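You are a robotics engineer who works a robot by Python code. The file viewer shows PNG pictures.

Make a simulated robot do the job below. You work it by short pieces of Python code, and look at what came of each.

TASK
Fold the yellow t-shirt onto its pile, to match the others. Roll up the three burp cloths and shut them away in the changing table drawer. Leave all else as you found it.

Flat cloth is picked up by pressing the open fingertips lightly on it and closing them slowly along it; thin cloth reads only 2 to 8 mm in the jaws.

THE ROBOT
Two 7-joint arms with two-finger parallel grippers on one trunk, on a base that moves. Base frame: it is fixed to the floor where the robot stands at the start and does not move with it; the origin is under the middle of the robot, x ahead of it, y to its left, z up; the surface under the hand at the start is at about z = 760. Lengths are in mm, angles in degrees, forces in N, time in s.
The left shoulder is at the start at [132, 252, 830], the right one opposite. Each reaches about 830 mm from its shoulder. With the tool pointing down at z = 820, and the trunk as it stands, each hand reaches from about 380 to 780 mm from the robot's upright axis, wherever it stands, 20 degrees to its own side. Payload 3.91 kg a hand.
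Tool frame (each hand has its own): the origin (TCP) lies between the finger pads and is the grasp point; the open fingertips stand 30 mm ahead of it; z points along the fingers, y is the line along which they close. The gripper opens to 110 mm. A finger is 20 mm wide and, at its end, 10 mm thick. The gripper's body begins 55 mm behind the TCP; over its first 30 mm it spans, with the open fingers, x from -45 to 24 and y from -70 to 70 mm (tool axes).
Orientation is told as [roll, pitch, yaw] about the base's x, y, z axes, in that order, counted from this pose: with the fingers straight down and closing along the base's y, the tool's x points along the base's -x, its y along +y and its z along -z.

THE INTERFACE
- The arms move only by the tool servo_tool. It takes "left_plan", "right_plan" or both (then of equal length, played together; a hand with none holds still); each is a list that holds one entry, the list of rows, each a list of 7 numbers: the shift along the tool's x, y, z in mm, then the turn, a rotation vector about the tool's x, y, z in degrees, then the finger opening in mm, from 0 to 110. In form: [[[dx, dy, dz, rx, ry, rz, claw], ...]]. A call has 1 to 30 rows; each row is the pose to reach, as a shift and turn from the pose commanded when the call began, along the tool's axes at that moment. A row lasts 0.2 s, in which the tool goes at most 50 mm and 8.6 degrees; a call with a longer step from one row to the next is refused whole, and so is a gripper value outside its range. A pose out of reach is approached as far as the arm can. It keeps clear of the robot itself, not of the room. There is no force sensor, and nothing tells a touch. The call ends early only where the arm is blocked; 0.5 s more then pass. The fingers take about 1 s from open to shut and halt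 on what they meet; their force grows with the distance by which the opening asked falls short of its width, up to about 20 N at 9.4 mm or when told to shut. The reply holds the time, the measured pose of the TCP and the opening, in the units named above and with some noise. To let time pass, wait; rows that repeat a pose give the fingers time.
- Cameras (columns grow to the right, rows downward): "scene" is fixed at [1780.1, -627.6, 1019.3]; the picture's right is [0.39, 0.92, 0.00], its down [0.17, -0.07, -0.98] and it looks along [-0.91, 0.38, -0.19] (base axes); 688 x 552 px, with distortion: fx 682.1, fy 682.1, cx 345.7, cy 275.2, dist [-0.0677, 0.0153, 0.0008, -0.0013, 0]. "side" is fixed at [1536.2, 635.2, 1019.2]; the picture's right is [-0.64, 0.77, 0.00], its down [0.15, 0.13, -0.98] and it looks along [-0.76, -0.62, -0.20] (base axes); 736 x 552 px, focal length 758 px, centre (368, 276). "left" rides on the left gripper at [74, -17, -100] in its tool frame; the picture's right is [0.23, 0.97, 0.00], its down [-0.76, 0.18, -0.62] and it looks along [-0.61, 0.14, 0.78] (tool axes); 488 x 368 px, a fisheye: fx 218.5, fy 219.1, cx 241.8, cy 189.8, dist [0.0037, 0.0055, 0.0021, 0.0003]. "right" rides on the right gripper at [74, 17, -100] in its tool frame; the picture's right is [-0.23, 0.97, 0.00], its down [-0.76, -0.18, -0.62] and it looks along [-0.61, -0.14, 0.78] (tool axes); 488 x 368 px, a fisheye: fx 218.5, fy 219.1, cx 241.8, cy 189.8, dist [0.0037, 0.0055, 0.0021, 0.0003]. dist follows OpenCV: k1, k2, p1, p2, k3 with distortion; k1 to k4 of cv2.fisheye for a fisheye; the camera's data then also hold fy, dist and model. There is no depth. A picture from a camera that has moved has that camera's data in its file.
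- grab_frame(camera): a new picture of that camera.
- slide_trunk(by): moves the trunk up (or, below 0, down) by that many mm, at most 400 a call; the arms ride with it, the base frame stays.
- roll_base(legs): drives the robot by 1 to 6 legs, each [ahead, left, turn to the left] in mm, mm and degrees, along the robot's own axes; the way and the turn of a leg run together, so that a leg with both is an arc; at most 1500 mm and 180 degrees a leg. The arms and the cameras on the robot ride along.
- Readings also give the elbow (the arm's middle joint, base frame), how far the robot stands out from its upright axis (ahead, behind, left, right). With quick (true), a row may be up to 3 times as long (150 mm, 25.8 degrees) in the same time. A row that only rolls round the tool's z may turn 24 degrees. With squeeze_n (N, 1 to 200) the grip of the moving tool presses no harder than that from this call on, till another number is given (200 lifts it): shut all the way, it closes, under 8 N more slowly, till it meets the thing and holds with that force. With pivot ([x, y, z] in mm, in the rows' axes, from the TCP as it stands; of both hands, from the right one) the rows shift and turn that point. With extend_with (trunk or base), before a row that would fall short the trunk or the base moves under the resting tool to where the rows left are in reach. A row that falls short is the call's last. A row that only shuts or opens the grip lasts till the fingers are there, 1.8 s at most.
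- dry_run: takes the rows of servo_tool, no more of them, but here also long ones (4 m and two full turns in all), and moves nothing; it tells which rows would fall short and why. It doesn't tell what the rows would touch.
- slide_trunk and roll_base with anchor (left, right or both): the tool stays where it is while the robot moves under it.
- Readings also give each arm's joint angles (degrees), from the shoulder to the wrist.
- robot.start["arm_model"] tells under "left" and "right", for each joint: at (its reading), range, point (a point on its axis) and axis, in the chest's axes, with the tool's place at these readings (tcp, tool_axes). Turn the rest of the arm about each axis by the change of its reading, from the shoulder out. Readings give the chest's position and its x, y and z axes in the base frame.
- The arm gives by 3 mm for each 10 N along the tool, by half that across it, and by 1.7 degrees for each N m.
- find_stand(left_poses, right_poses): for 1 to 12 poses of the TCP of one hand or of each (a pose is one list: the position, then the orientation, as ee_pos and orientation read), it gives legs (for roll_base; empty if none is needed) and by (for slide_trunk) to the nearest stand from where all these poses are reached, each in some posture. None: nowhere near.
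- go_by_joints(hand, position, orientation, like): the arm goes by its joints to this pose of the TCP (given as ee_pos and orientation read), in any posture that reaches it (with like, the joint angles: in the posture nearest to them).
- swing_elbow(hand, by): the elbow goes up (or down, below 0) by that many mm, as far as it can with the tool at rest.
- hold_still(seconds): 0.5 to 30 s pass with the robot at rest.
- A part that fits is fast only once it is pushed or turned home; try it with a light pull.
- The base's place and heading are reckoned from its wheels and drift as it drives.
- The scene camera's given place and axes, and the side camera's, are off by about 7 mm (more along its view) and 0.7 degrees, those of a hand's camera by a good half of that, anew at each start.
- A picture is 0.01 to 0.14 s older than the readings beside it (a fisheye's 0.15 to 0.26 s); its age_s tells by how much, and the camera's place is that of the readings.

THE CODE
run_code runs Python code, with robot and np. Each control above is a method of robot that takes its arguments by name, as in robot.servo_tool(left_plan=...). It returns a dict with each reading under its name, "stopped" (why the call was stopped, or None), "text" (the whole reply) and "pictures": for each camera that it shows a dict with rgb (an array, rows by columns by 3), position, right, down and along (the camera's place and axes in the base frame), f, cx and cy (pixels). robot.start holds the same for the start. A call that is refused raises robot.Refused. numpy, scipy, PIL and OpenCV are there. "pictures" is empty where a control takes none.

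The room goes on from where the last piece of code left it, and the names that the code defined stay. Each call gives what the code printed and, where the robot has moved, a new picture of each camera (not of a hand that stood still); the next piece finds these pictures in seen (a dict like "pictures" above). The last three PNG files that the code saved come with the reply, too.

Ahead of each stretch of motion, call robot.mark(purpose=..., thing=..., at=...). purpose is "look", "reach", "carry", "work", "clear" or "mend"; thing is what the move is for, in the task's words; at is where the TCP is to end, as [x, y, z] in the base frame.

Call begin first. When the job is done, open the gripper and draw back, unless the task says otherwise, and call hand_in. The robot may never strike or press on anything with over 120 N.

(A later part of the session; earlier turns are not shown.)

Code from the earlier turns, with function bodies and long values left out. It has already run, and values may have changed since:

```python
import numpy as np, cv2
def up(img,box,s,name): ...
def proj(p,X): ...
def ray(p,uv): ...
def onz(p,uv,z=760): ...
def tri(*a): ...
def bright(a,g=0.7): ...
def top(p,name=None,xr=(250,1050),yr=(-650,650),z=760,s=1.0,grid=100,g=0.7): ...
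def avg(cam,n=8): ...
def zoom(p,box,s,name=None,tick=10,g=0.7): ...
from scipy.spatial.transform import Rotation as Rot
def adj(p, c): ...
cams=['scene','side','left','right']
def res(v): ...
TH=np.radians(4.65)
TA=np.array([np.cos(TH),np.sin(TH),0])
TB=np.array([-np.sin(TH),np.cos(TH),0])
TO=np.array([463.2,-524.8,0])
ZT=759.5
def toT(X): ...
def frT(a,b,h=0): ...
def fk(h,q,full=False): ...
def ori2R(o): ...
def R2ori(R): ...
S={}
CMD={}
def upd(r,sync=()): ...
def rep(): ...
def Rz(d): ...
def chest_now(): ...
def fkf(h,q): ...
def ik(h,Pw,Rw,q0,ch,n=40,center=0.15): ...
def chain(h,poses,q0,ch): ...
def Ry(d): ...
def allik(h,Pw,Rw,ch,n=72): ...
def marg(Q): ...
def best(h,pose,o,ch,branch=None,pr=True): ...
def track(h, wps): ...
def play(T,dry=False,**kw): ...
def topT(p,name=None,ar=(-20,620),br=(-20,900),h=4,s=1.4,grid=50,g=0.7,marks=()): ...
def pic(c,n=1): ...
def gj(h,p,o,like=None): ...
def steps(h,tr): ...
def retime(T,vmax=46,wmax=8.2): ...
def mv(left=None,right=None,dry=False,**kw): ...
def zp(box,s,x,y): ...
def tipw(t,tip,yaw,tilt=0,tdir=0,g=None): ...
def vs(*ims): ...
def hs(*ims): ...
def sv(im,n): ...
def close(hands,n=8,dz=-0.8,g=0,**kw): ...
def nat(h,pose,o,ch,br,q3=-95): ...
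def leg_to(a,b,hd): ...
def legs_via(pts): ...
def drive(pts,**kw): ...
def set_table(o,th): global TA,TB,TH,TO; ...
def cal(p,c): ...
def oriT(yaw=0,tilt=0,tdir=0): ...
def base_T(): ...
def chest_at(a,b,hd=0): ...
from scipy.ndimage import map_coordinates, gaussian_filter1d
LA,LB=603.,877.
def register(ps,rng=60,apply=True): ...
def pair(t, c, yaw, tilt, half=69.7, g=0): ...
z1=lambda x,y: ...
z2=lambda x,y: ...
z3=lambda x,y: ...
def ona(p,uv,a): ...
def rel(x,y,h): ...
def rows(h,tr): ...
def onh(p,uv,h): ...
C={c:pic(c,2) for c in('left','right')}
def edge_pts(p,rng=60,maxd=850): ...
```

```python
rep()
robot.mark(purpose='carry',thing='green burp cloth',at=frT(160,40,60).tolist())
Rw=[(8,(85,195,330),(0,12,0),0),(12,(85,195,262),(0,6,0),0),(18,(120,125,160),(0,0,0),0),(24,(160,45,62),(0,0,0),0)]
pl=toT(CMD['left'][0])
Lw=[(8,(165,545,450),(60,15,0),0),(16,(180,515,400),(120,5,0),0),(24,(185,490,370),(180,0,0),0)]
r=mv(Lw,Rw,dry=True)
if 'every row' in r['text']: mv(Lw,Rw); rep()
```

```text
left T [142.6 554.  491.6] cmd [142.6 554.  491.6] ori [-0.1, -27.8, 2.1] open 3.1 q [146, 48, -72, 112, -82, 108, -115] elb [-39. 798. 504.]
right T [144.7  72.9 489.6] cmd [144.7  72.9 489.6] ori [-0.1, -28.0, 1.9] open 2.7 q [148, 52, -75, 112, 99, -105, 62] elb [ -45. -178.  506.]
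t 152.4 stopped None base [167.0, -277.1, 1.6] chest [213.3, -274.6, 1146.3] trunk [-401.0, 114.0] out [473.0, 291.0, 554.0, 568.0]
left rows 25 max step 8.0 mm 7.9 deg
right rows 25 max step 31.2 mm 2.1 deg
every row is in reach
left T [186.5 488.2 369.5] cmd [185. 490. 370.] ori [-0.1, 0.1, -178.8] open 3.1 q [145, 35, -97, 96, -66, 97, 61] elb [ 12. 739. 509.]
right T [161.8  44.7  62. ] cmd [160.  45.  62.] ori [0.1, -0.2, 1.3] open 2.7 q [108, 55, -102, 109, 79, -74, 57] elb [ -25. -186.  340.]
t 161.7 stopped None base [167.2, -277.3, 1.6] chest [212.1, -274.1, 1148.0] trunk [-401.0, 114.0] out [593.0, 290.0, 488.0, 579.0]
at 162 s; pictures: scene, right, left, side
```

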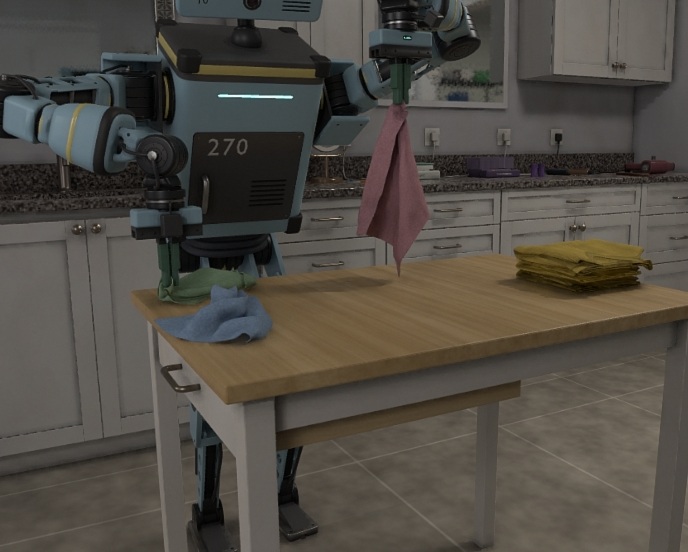

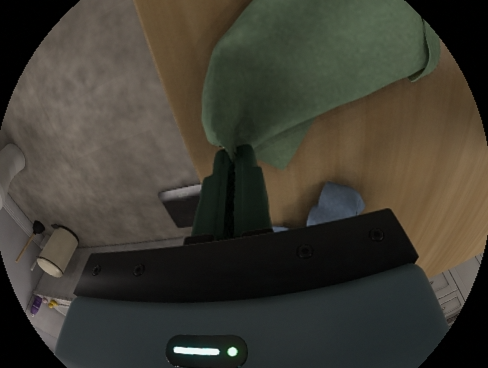

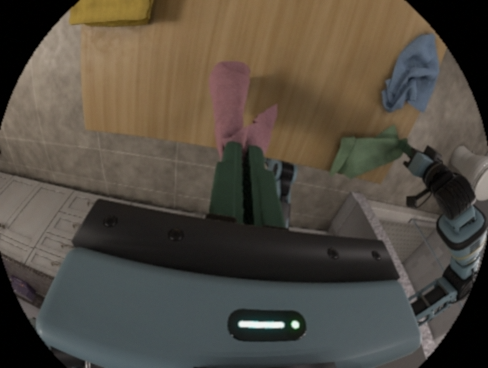

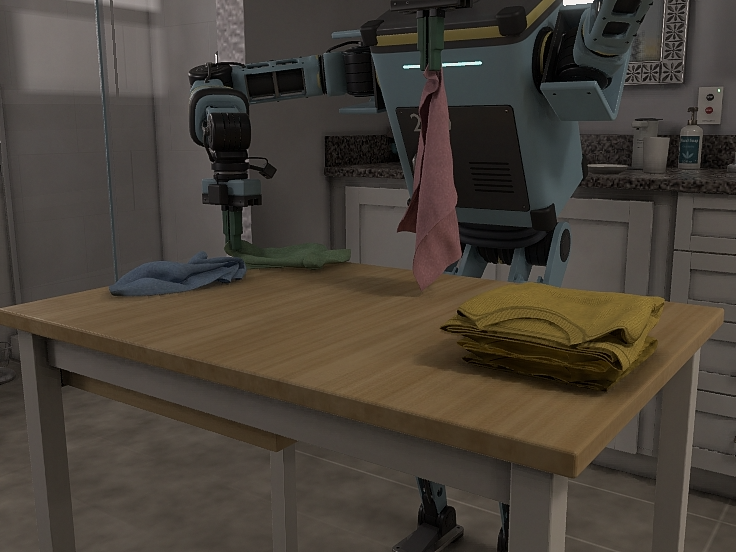

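```python
C={c:pic(c,2) for c in('left','right')}
register([C['left'],C['right']],rng=25); print(base_T())
robot.mark(purpose='clear',thing='green burp cloth',at=frT(150,80,200).tolist())
mv(right=[(2,None,None,40),(9,(150,80,200),(0,),50)]); rep()
C={c:pic(c,3) for c in cams}
sv(hs(zoom(C['scene'],(345,80,445,290),4),zoom(C['side'],(380,55,480,300),4),zoom(C['left'],(195,50,295,170),6)),'a.png')
sv(topT(C['right'],ar=(-40,500),br=(-60,560),h=10,s=1.5),'c.png')
```

```text
table [ 488.5 -582.9] 1.57 {0: (45, 0.9), 1: (20, -5.1), 2: (30, 0.0), 3: (22, 0.0)}
[-312.8  314.2    0. ]
left T [179.8 481.5 369.3] cmd [178.4 482.8 370. ] ori [-0.1, 0.1, -178.8] open 3.1 q [146, 35, -98, 96, -66, 96, 60] elb [  7. 737. 512.]
right T [151.4  79.5 200. ] cmd [150.  80. 200.] ori [0.1, 0.0, 1.5] open 50.2 q [122, 51, -94, 114, 93, -88, 62] elb [ -21. -181.  395.]
t 165.9 stopped None base [167.2, -277.3, 1.6] chest [214.0, -274.5, 1146.3] trunk [-401.0, 114.0] out [593.0, 291.0, 489.0, 560.0]
at 166 s; pictures: scene, right, side, a.png, c.png
```

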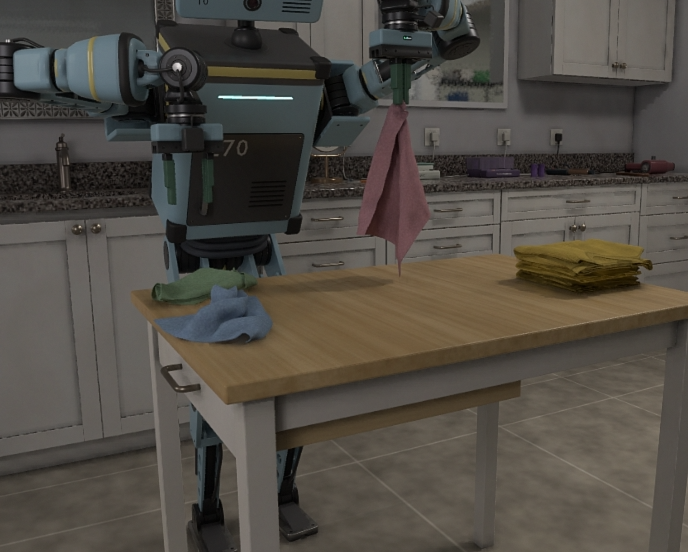

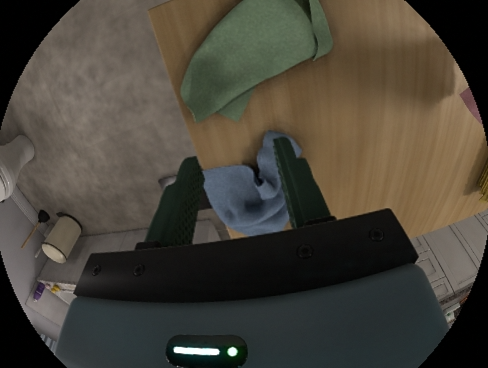

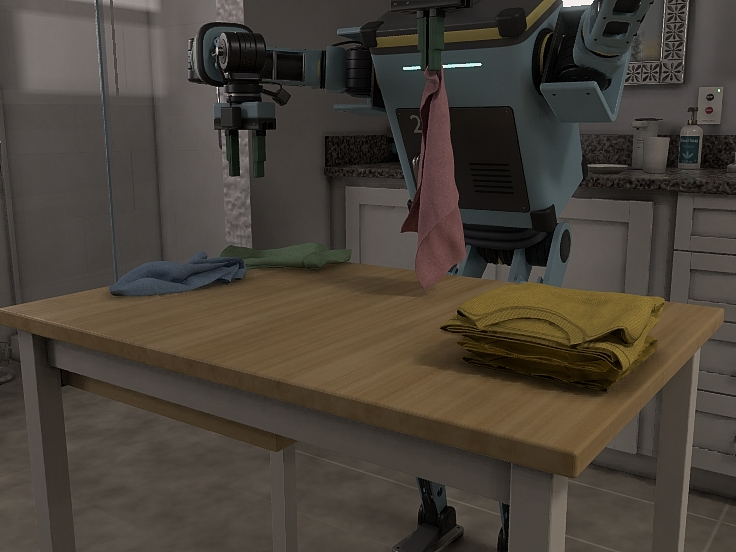

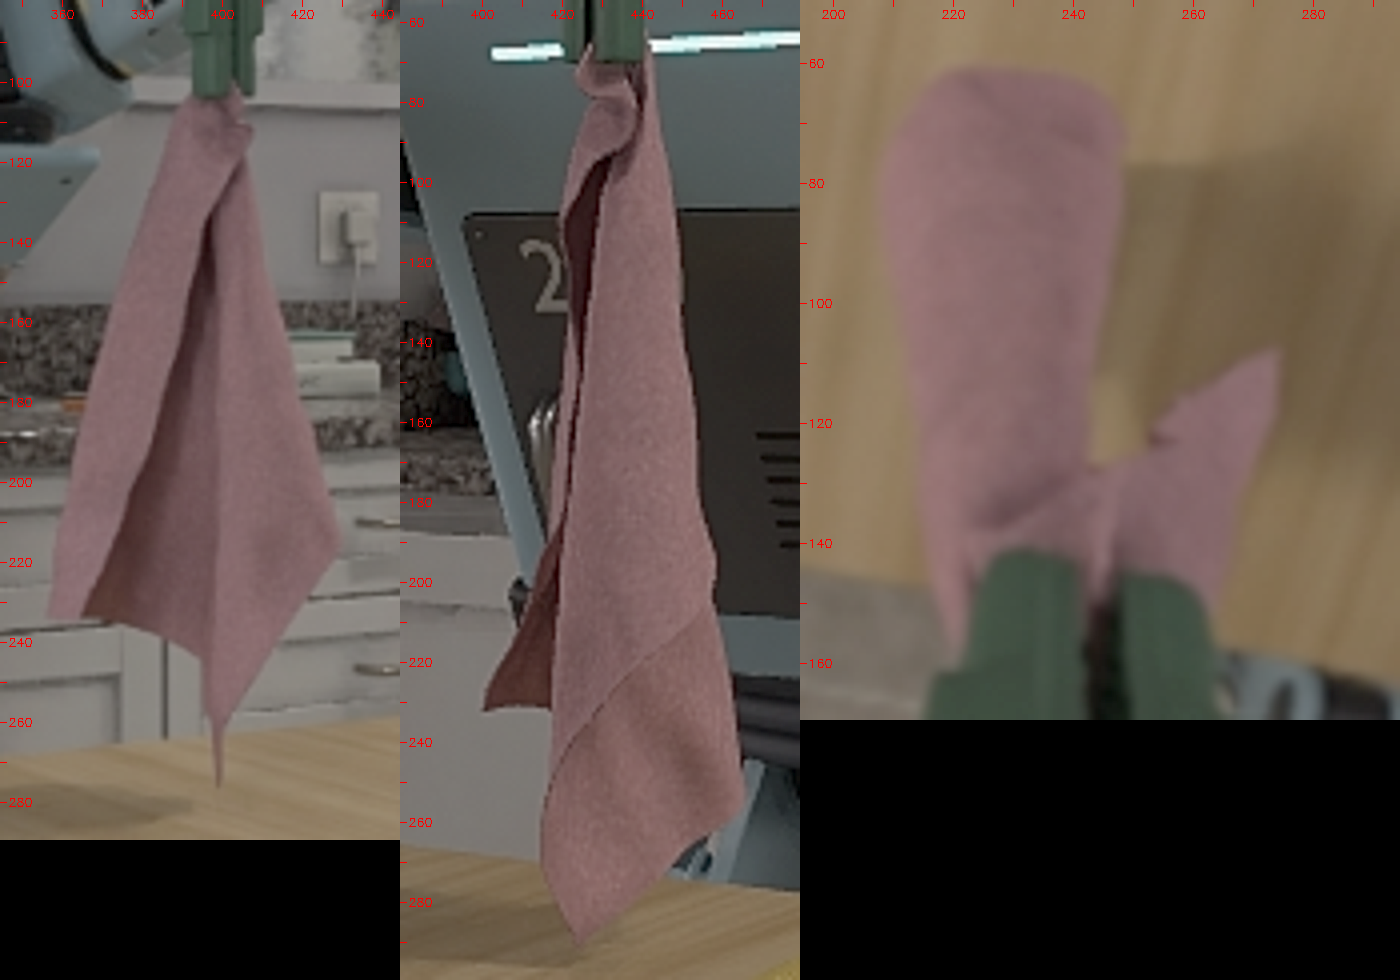

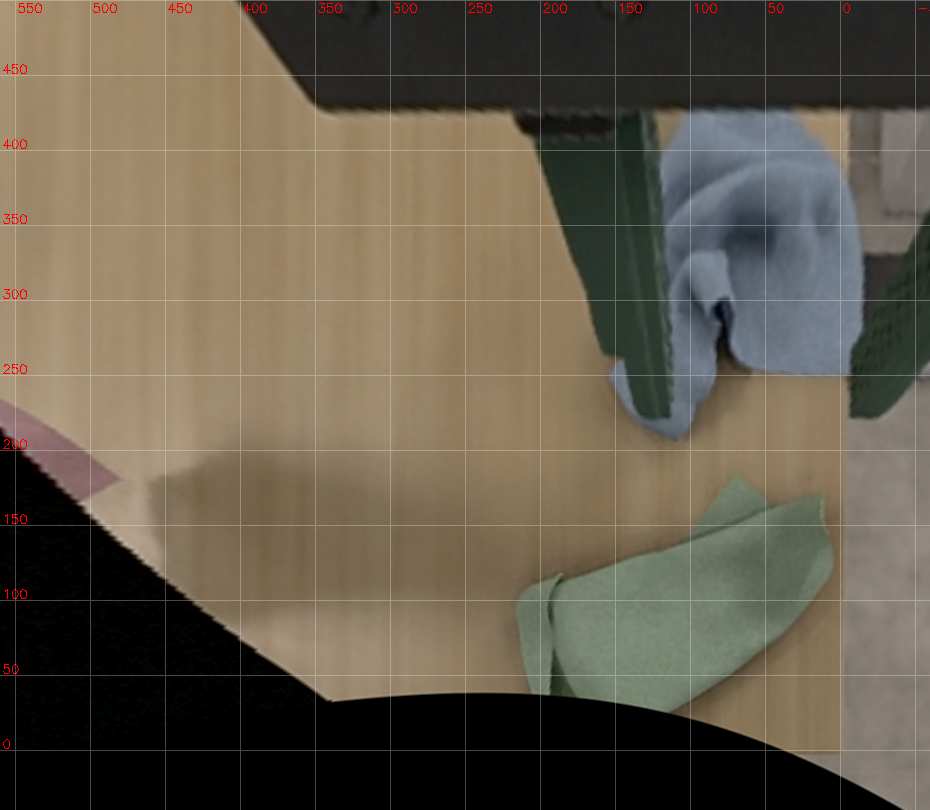

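```python
for u in ((365,233),(356.3,234)):
    X,e=tri((C['scene'],u),(C['side'],(400.3,232)),(C['left'],(274.5,107.5))); print(toT(X),e)
X,e=tri((C['scene'],(399,276)),(C['side'],(424,290.5))); print('C',toT(X),e)
sv(hs(zoom(C['scene'],(345,170,405,250),9,g=.55),zoom(C['side'],(390,165,440,245),9,g=.55),zoom(C['left'],(235,95,285,175),9,g=.55)),'a.png')
for h in('left',):
    e=np.array(S[h+'_ee_pos']); R=ori2R(S[h+'_orientation']); print(h,toT(e+30*R[:,2]),[proj(C[c],e+30*R[:,2]).round(1) for c in('scene','side')])
```

```text
[155.7 419.9  94.6] [2.3, 1.8, 2.4]
[149.1 413.2  91.6] [6.2, 2.1, 5.6]
C [183.5 482.    9.7] [0.3, 0.3]
left [179.8 481.6 339.3] [array([397.4, 103.8]), array([427.7,  69.8])]
at 166 s; pictures: a.png
```

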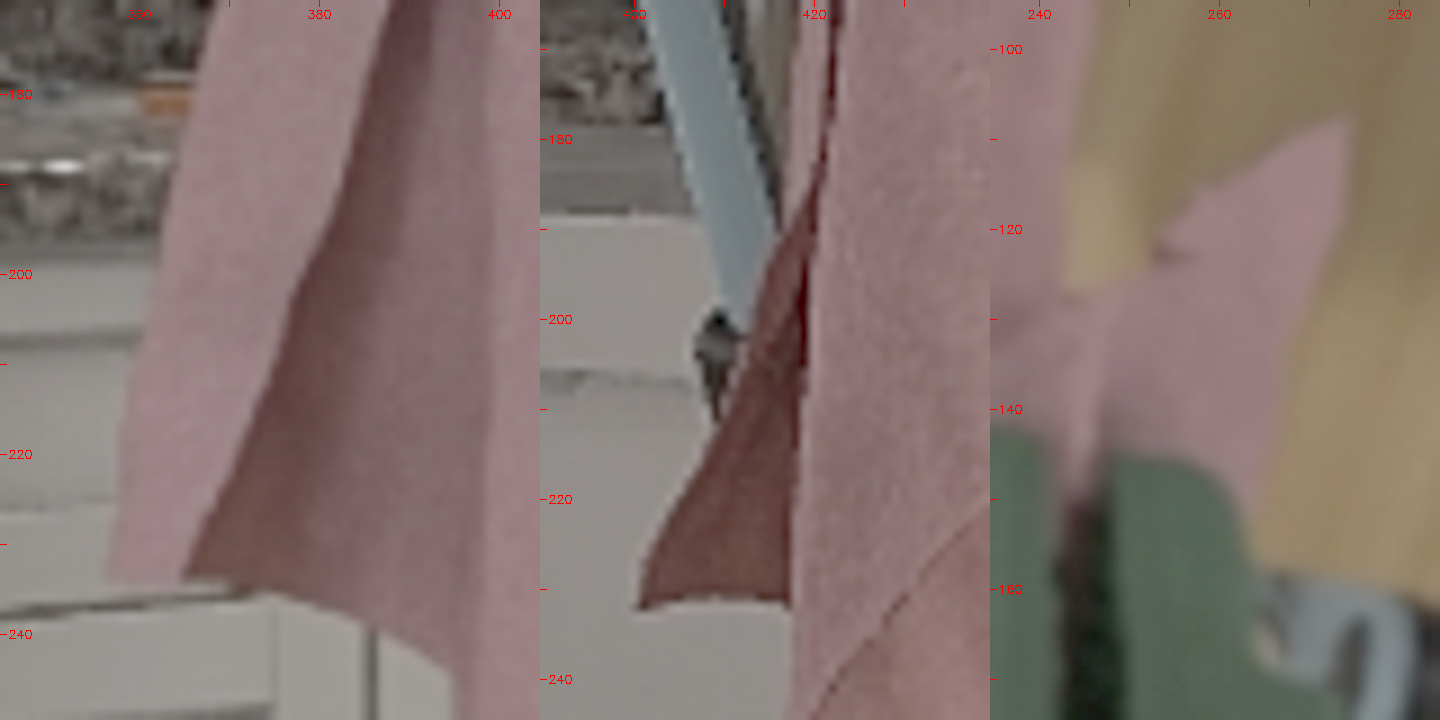

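```python
def oriV(z,x):
    # tool z (fingers) and tool x (camera side) given in table axes
    M=np.stack([TA,TB,[0,0,1]],1); z=M@np.array(z,float); z/=np.linalg.norm(z); x=M@np.array(x,float); x-=z*(x@z); x/=np.linalg.norm(x)
    return np.stack([x,np.cross(z,x),z],1)
ch=chest_now(); RD=oriV((0,1,0),(0.24,0,0.97))
Q,E=allik('right',frT(182,365,165),RD,ch,36); m=marg(Q)
for q,e,mm in zip(Q,E,m):
    if mm>5 and q[5]>0: print(q.round().astype(int).tolist(),toT(e).round(),int(mm))
def jpath(h,q1,n=10):
    q0=np.array(S[h+'_joint angles']); ch=chest_now()
    for f in np.linspace(0,1,n+1):
        P_,M,pts,_=fkf(h,q0+(np.array(q1)-q0)*f); print('  tip',toT(ch[0]+ch[1]@(P_+30*M[:,2])).round(),'wrist',toT(ch[0]+ch[1]@pts[5]).round())
q1=nat('right',(182,365,165),RD,ch,'+',-100)[0]; print(S['right_joint angles'],q1); jpath('right',q1)
```

```text
[46, -13, -5, 91, -103, 85, -55] [-113.  143.   82.] 9
[121, 18, -136, 91, 66, 48, -146] [ 75. -21. 378.] 11
[115, 23, -126, 91, 55, 42, -141] [ 68. -43. 351.] 20
[109, 26, -117, 91, 43, 36, -133] [ 57. -60. 321.] 30
[102, 29, -106, 91, 27, 32, -122] [ 45. -71. 290.] 41
[94, 30, -95, 91, 8, 30, -109] [ 30. -77. 257.] 52
[86, 30, -84, 91, -11, 30, -94] [ 14. -77. 225.] 52
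[78, 28, -72, 91, -30, 32, -80] [ -3. -70. 194.] 51
[71, 26, -62, 91, -45, 37, -70] [-20. -58. 165.] 48
[65, 22, -52, 91, -57, 43, -63] [-38. -40. 139.] 45
[60, 17, -43, 91, -67, 49, -58] [-55. -17. 117.] 40
[55, 12, -35, 91, -76, 56, -55] [-70.  10. 100.] 35
[52, 6, -27, 91, -83, 63, -54] [-85.  41.  87.] 29
[49, 0, -19, 91, -90, 71, -53] [-97.  74.  80.] 22
[47, -7, -12, 91, -97, 78, -54] [-106.  108.   78.] 16
[122.3, 51.3, -94.4, 113.7, 93.0, -88.5, 62.2] [97, 30, -99, 91, 16, 30, -115]
  tip [152.  80. 171.] wrist [152.  80. 391.]
  tip [198. 113. 156.] wrist [162.  89. 371.]
  tip [239. 147. 148.] wrist [170.  97. 350.]
  tip [273. 182. 146.] wrist [177. 106. 329.]
  tip [297. 218. 150.] wrist [182. 115. 306.]
  tip [310. 255. 157.] wrist [186. 124. 284.]
  tip [309. 291. 165.] wrist [188. 134. 261.]
  tip [295. 325. 171.] wrist [189. 143. 237.]
  tip [268. 355. 174.] wrist [188. 153. 214.]
  tip [230. 378. 173.] wrist [186. 163. 190.]
  tip [183. 394. 167.] wrist [182. 174. 167.]
at 166 s; pictures: none, as the robot has not moved
```

```python
robot.mark(purpose='work',thing='pink burp cloth',at=frT(243,455,425).tolist())
mv(left=[(14,(243,455,425),(90,),0)])
robot.mark(purpose='reach',thing='pink burp cloth',at=frT(183,478,163).tolist())
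r=gj('right',(184,365,165),RD,[97,30,-99,91,16,30,-115]); rep()
C={c:pic(c,3) for c in cams}
sv(hs(zoom(C['scene'],(345,50,455,270),4),zoom(C['side'],(330,15,480,280),3),zoom(C['right'],(170,40,320,240),4)),'a.png')
```

```text
left T [244.  454.8 424.3] cmd [243. 455. 425.] ori [-0.1, 0.0, 91.9] open 3.1 q [143, 22, -91, 70, -69, 106, -39] elb [ 41. 662. 520.]
right T [184.2 365.2 165.3] cmd [184.2 365.2 165.3] ori [-89.6, 76.2, -178.0] open 50.2 q [98, 29, -100, 90, 17, 31, -114] elb [ 36. -75. 275.]
t 173.8 stopped None base [167.2, -277.3, 1.6] chest [213.3, -275.2, 1145.1] trunk [-401.0, 114.0] out [613.0, 291.0, 417.0, 461.0]
at 174 s; pictures: scene, right, left, side, a.png
```

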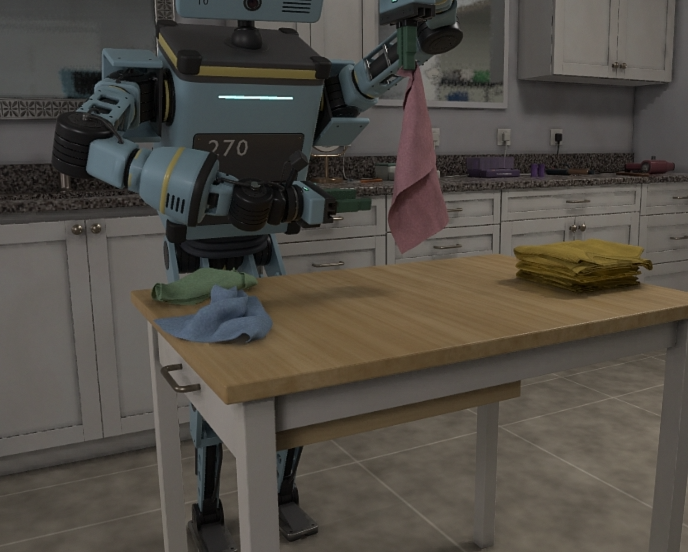

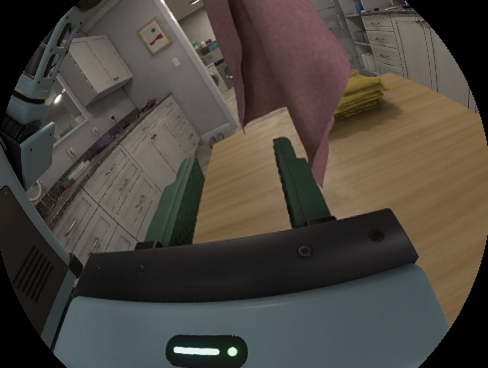

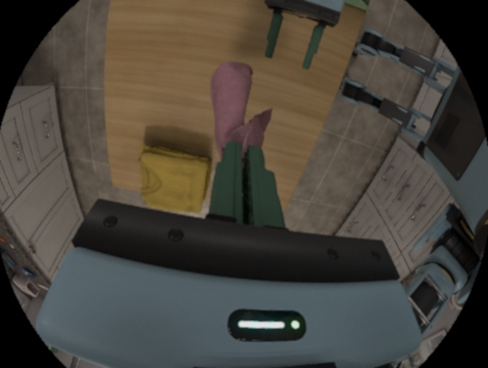

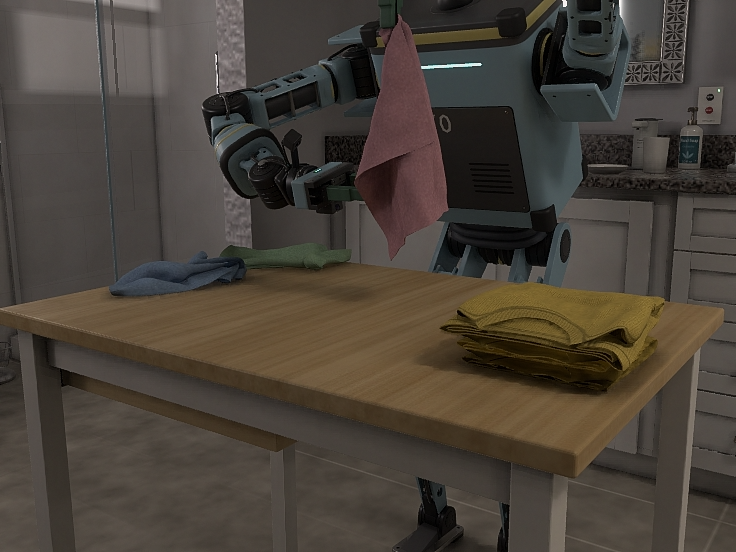

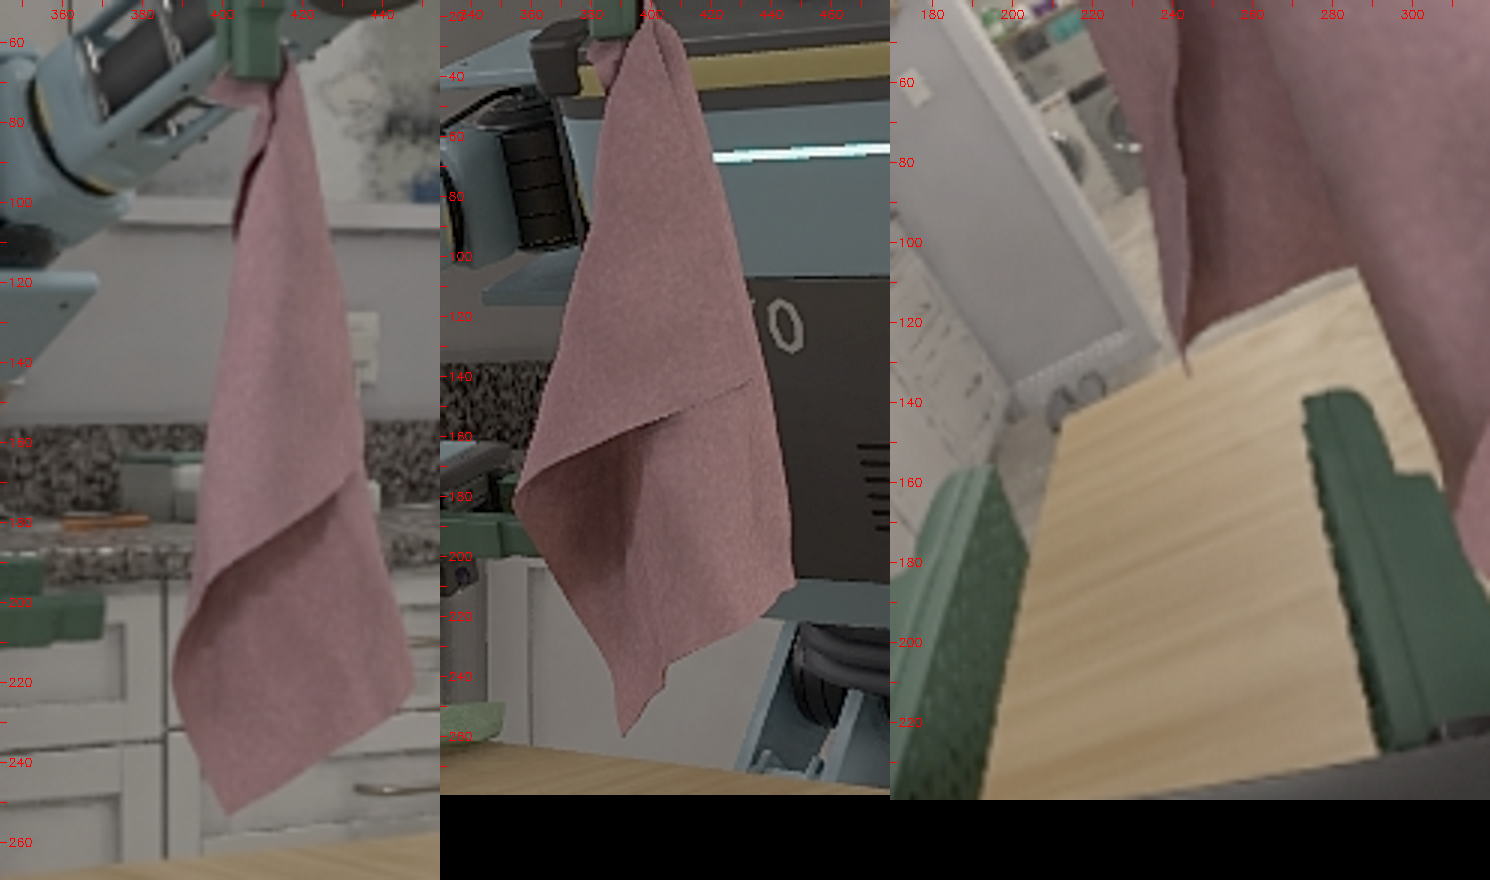

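```python
X,e=tri((C['right'],(244,133.5)),(C['left'],(271,108.7))); Dp=toT(X); print(Dp,e)
Rt=np.stack([TA,TB,[0,0,1]],1).T@RD; tip=Dp+Rt[:,2]*28+Rt[:,0]*15; print(tip)
def tw(t,tip,R,g=None): return (t,tuple(toT(frT(*tip)-30*R[:,2])),R,g)
if max(e)<4:
    robot.mark(purpose='reach',thing='pink burp cloth',at=frT(*tw(0,tip,RD)[1]).tolist())
    mv(right=[tw(4,tip-Rt[:,2]*55,RD,38),tw(9,tip,RD,34)]); rep()
    sv(zoom(pic('right',2),(150,60,330,240),4,tick=0),'a.png')
```

```text
[179.2 484.3 143.8] [1.2, 1.2]
[182.9 512.3 158.4]
left T [243.8 454.5 424.8] cmd [243. 455. 425.] ori [-0.1, -0.1, 91.8] open 3.1 q [143, 22, -92, 70, -69, 106, -39] elb [ 38. 661. 520.]
right T [182.1 481.5 159.2] cmd [182.9 482.3 158.4] ori [-90.3, 76.3, -178.7] open 33.8 q [95, 12, -97, 78, 18, 25, -116] elb [ 58.  24. 251.]
t 176.2 stopped None base [167.2, -277.3, 1.6] chest [212.8, -275.0, 1146.6] trunk [-401.0, 114.0] out [613.0, 291.0, 417.0, 358.0]
at 176 s; pictures: scene, right, side, a.png
```

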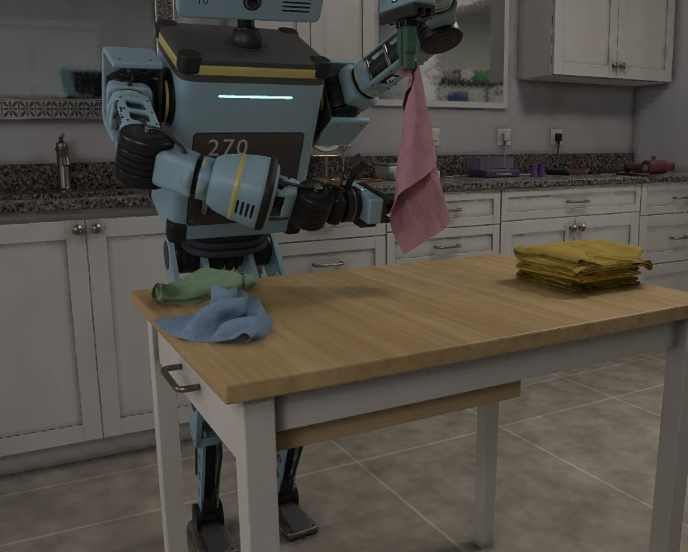

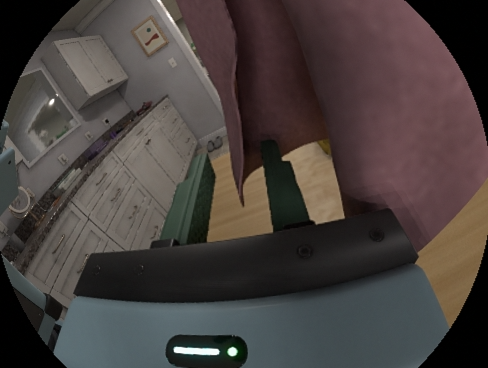

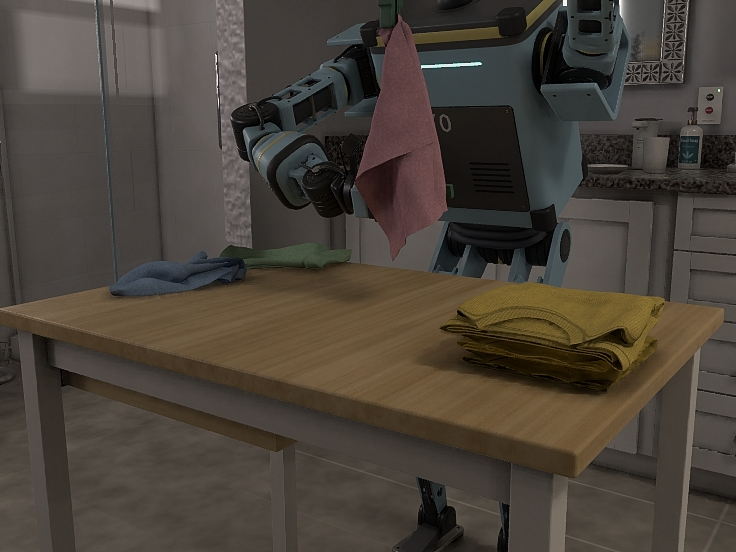

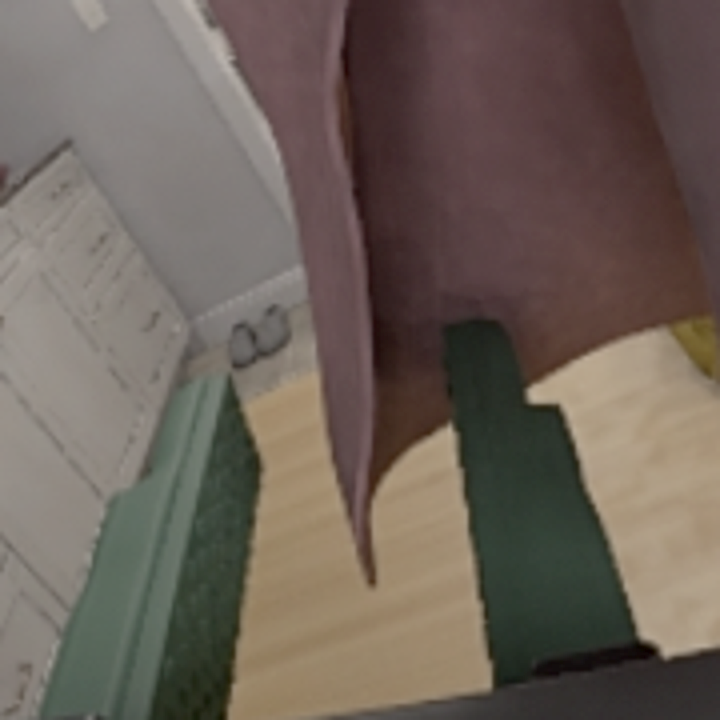

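```python
mv(right=[(1,None,None,0)]); print(S['right_opening'])
def slerp(Ra,Rb,f): return Ra@Rot.from_rotvec(f*Rot.from_matrix(Ra.T@Rb).as_rotvec()).as_matrix()
RR1=oriT(180); RL1=oriT(90)
Rw=[tw(6,(120,508,172),slerp(RD,RR1,.33),0),tw(12,(62,503,195),slerp(RD,RR1,.7),0),tw(18,(32,500,215),RR1,0)]
Lw=[tw(6,(255,475,350),RL1,0),tw(12,(268,500,285),RL1,0),tw(18,(277,514,215),RL1,0)]
R2=[tw(22,(30,470,150),RR1,0),tw(28,(28,390,78),RR1,0),tw(34,(27,320,14),oriT(180,20,90),0)]
L2=[tw(22,(276,485,148),RL1,0),tw(28,(275,405,74),RL1,0),tw(34,(275,337,8),RL1,0)]
r=mv(Lw+L2,Rw+R2,dry=True)
if 'every row' in r['text'] and S['right_opening']>0.5:
    robot.mark(purpose='work',thing='pink burp cloth',at=frT(32,500,245).tolist())
    mv(Lw,Rw); rep()
```

```text
2.0
left rows 34 max step 20.1 mm 0.0 deg
right rows 34 max step 23.6 mm 7.4 deg
right hand would fall short: row 15, 16, 17, 18 (row 15: the arm would meet the robot's body; short by 6.0 mm and 6.0 degrees; another posture of the arm reaches the last pose; with extend_with the robot looks for a place from which the rows are in reach)
at 177 s; pictures: scene, right, side
```

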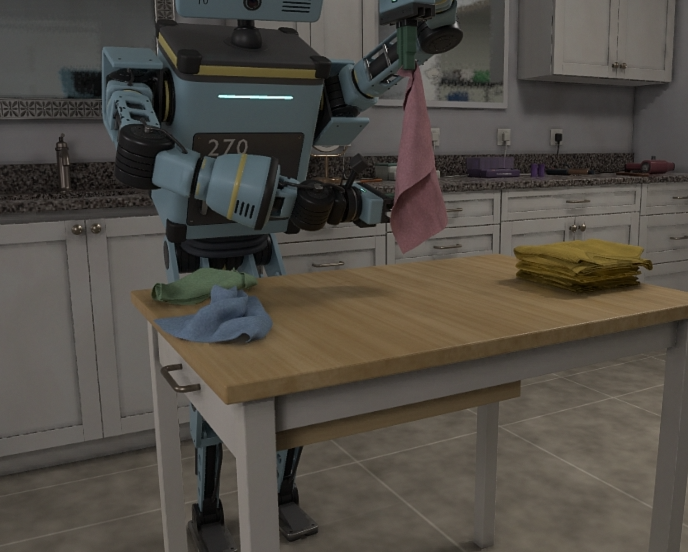

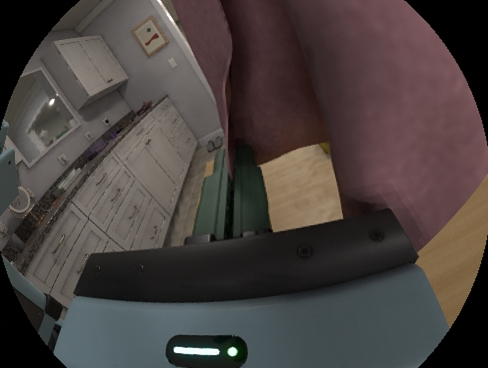

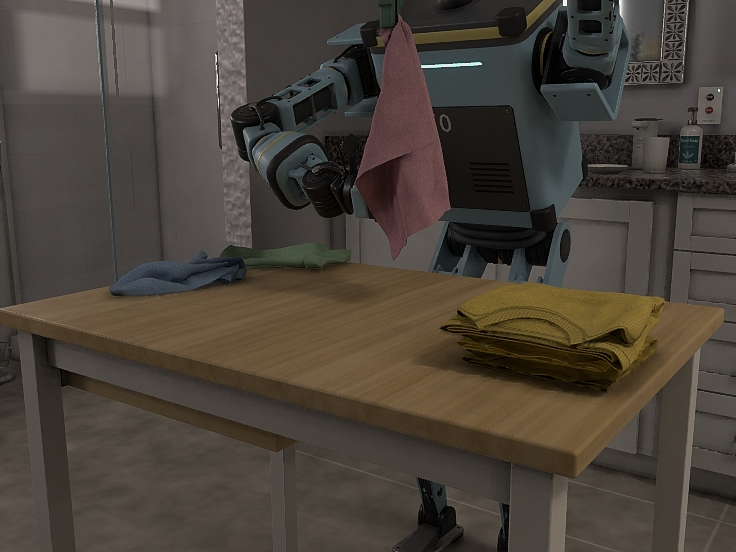

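```python
RR1=oriT(180,35,90)
Rw=[tw(5,(135,508,172),slerp(RD,RR1,.33),0),tw(10,(85,503,195),slerp(RD,RR1,.7),0),tw(15,(55,500,210),RR1,0)]
Lw=[tw(5,(262,475,350),RL1,0),tw(10,(285,500,285),RL1,0),tw(15,(299,514,212),RL1,0)]
R2=[tw(19,(38,470,150),RR1,0),tw(25,(30,390,78),RR1,0),tw(31,(28,320,12),RR1,0)]
L2=[tw(19,(284,485,148),RL1,0),tw(25,(277,405,74),RL1,0),tw(31,(275,337,8),RL1,0)]
r=mv(Lw+L2,Rw+R2,dry=True)
if 'every row' in r['text']:
    robot.mark(purpose='work',thing='pink burp cloth',at=frT(55,483,235).tolist())
    mv(Lw,Rw); rep()
```

```text
left rows 31 max step 19.5 mm 0.0 deg
right rows 31 max step 22.5 mm 7.3 deg
every row is in reach
left T [301.  511.7 242.7] cmd [299. 514. 242.] ori [-0.2, -0.1, 91.9] open 3.1 q [128, 28, -99, 72, -80, 90, -47] elb [ 53. 699. 429.]
right T [ 55.5 483.7 233.9] cmd [ 55.  482.8 234.6] ori [-34.8, 0.1, -178.3] open 2.0 q [121, 4, -91, 106, 86, -54, -77] elb [ 83.  67. 396.]
t 181.5 stopped None base [167.2, -277.3, 1.6] chest [213.5, -275.3, 1143.8] trunk [-401.0, 114.0] out [669.0, 292.0, 458.0, 317.0]
at 182 s; pictures: scene, right, left, side
```

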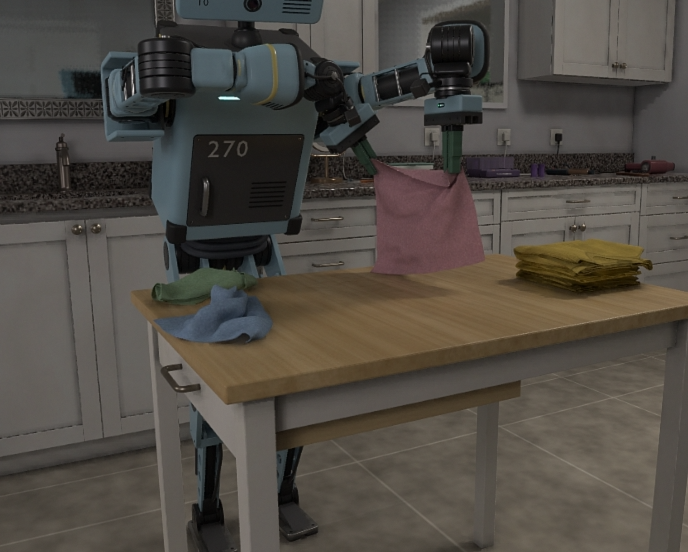

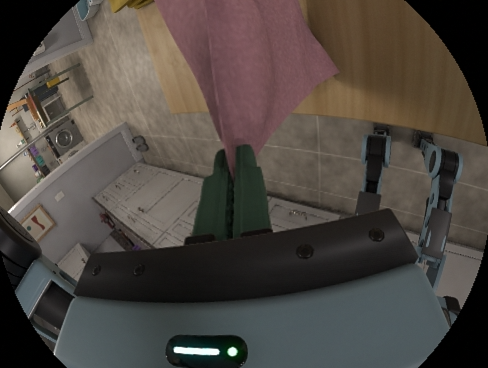

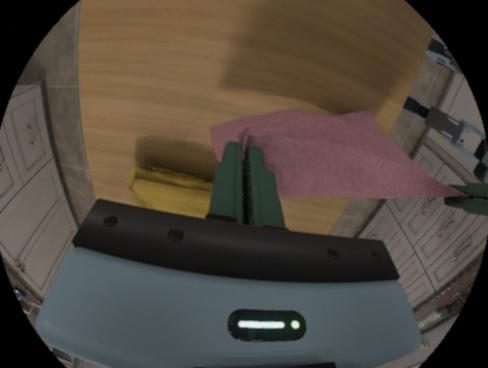

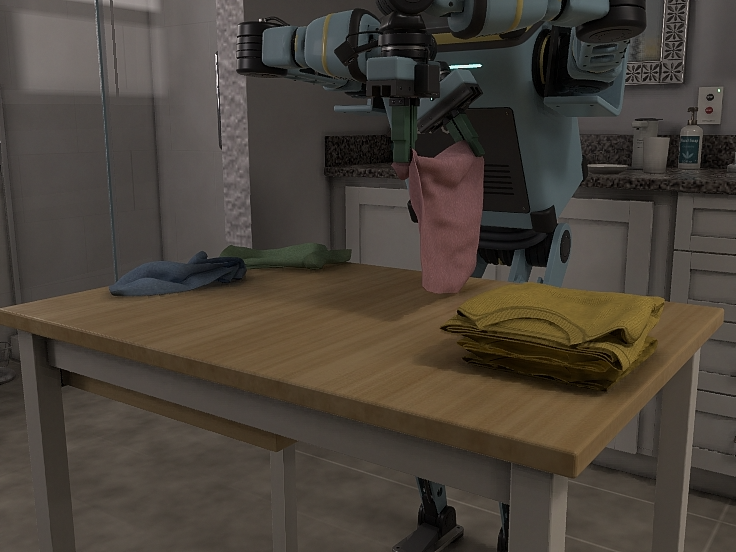

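```python
C={c:pic(c,1) for c in cams}
for n,o in [('C',[('scene',(370,271.5)),('right',(338.5,72)),('left',(371,110))]),('B',[('scene',(484.5,260)),('left',(210,129))])]:
    X,e=tri(*[(C[c],u) for c,u in o]); print(n,toT(X),e)
sv(hs(zoom(C['scene'],(350,140,500,290),5),zoom(C['side'],(380,130,500,300),4)),'a.png')
```

```text
C [ 70.8 478.3   2.2] [1.6, 0.9, 2.4]
B [333.8 569.4  53.7] [2.3, 2.3]
at 182 s; pictures: a.png
```

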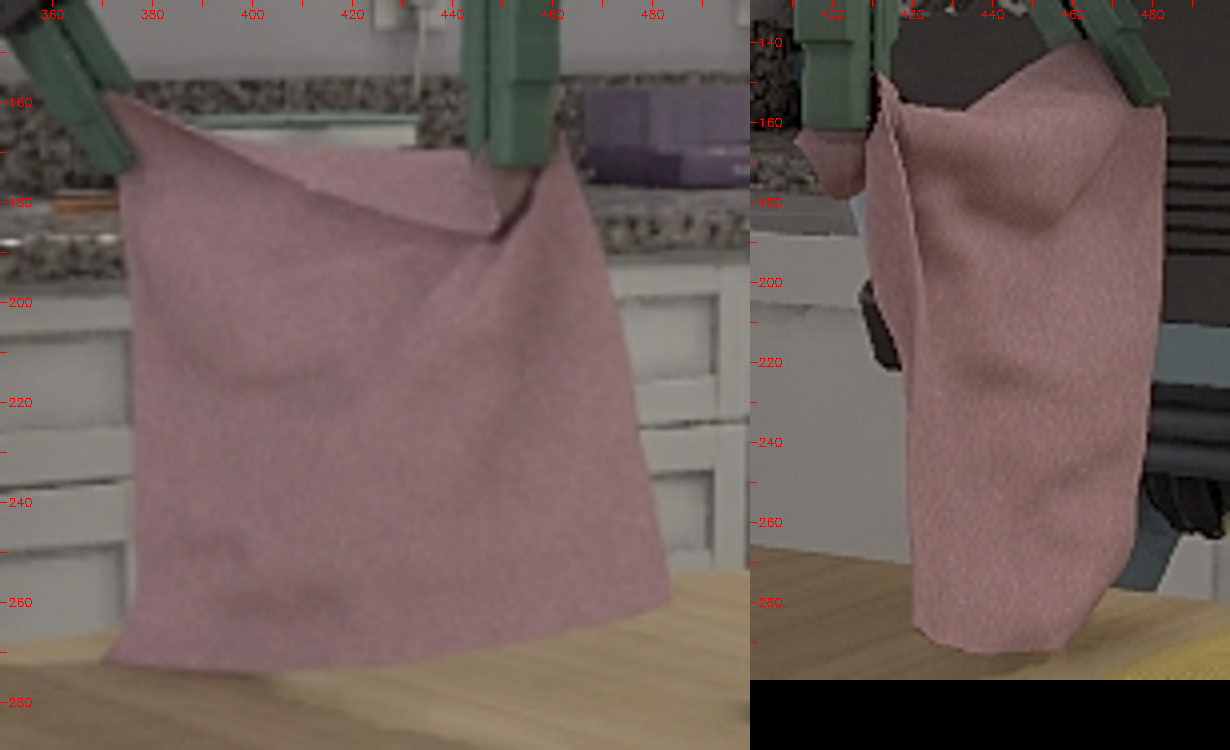

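```python
RR2=oriT(180,42,90)
R2=[tw(4,(56,538,230),RR2,0),tw(9,(50,490,200),RR2,0),tw(15,(38,400,112),RR1,0),tw(22,(28,302,13),RR1,0)]
L2=[tw(4,(300,550,198),RL1,0),tw(9,(296,502,172),RL1,0),tw(15,(285,415,92),RL1,0),tw(22,(275,318,8),RL1,0)]
r=mv(L2,R2,dry=True)
if 'every row' in r['text']:
    robot.mark(purpose='work',thing='pink burp cloth',at=frT(275,318,38).tolist())
    mv(L2,R2); rep()
```

```text
left rows 22 max step 22.6 mm 0.0 deg
right rows 22 max step 24.5 mm 2.3 deg
every row is in reach
left T [276.1 319.4  37.4] cmd [275. 318.  38.] ori [-0.2, -0.1, 91.8] open 3.1 q [107, 0, -103, 53, -90, 74, -36] elb [ 76. 540. 315.]
right T [ 29.7 285.3  36.8] cmd [ 28.  284.8  37.6] ori [-35.0, 0.0, -178.2] open 2.0 q [103, 37, -112, 124, 59, -37, -84] elb [  24. -117.  300.]
t 186.7 stopped None base [167.2, -277.3, 1.6] chest [212.7, -274.7, 1146.1] trunk [-401.0, 114.0] out [645.0, 291.0, 311.0, 501.0]
at 187 s; pictures: scene, right, left, side
```

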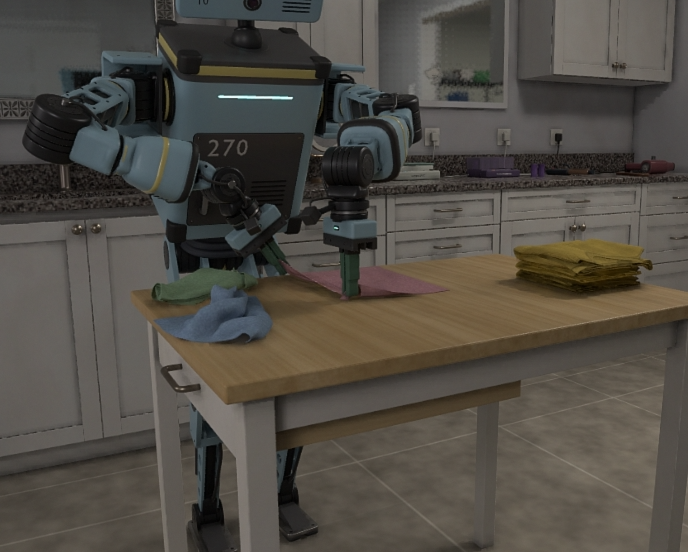

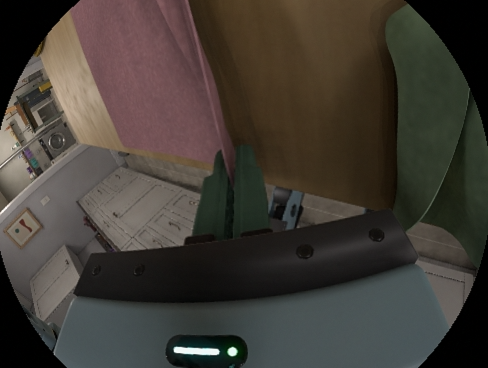

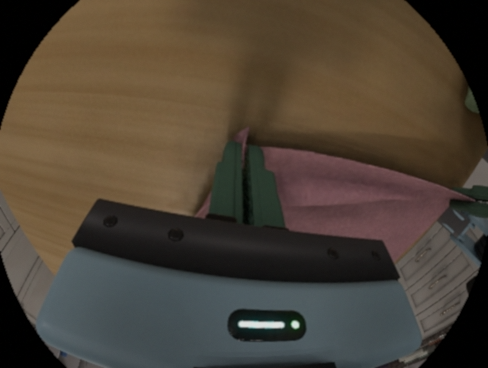

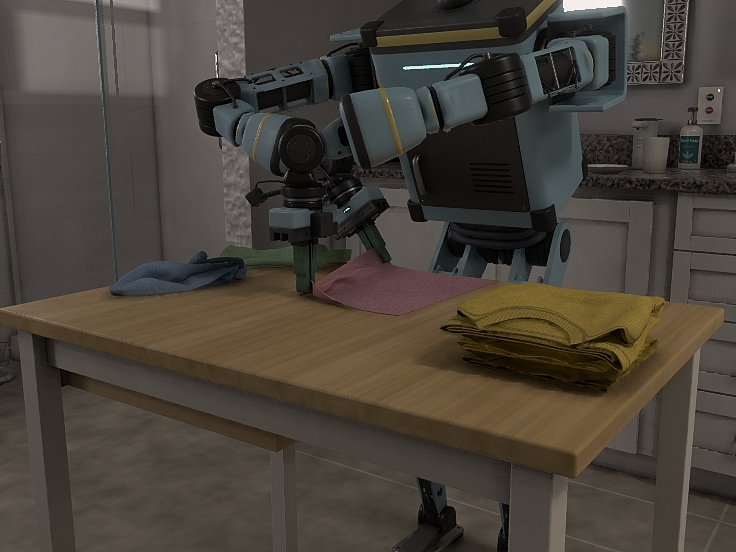

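```python
TI=58
GL=oriT(90,TI,-90); GR=oriT(-90,TI,90)
ch=chest_now()
for h,G,b in(('left',GL,488),('right',GR,295)):
    for tip in((255,b,80),(255,b,1)):
        print(h,best(h,tw(0,tip,G)[1],G,ch,('w+',),pr=False),nat(h,tw(0,tip,G)[1],G,ch,'+'))
robot.mark(purpose='clear',thing='pink burp cloth',at=frT(280,318,85).tolist())
mv([tw(2,(278,318,10),RL1,26),tw(6,(284,320,58),RL1,30)],[tw(2,(27,298,17),RR1,22),tw(6,(26,272,62),RR1,26)])
robot.mark(purpose='reach',thing='pink burp cloth',at=frT(255,513,20).tolist())
Lw=[tw(6,(272,410,95),oriT(90,25,-90),40),tw(14,(255,495,85),GL,42)]
Rw=[tw(6,(130,270,110),oriT(220,45,90),36),tw(14,(252,288,85),GR,42)]
r=mv(Lw,Rw,dry=True)
if 'every row' in r['text']: mv(Lw,Rw); rep()
```

```text
left [('w+', 57, [94, 47, -85, 74, -40, 58, -89], [-17, 790, 284])] ([99, 47, -94, 74, -34, 56, -92], 53)
left [('w+', 57, [87, 41, -85, 63, -38, 58, -99], [-12, 762, 245])] ([92, 41, -95, 63, -29, 56, -103], 51)
right [('w+', 55, [95, 32, -87, 77, -50, 45, -74], [28, -88, 269])] ([101, 32, -96, 77, -40, 41, -79], 50)
right [('w+', 50, [91, 27, -93, 66, -40, 43, -89], [29, -61, 241])] ([92, 27, -94, 66, -38, 42, -90], 50)
left rows 14 max step 21.5 mm 4.8 deg
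right rows 14 max step 22.3 mm 7.6 deg
right hand would fall short: row 8, 9, 10, 11, 12, 13, 14 (row 8: joint 7 at its end (1 is at the shoulder); short by 18.0 mm and 7.0 degrees; another posture of the arm reaches the last pose; with extend_with the robot looks for a place from which the rows are in reach)
at 189 s; pictures: scene, right, left, side
```

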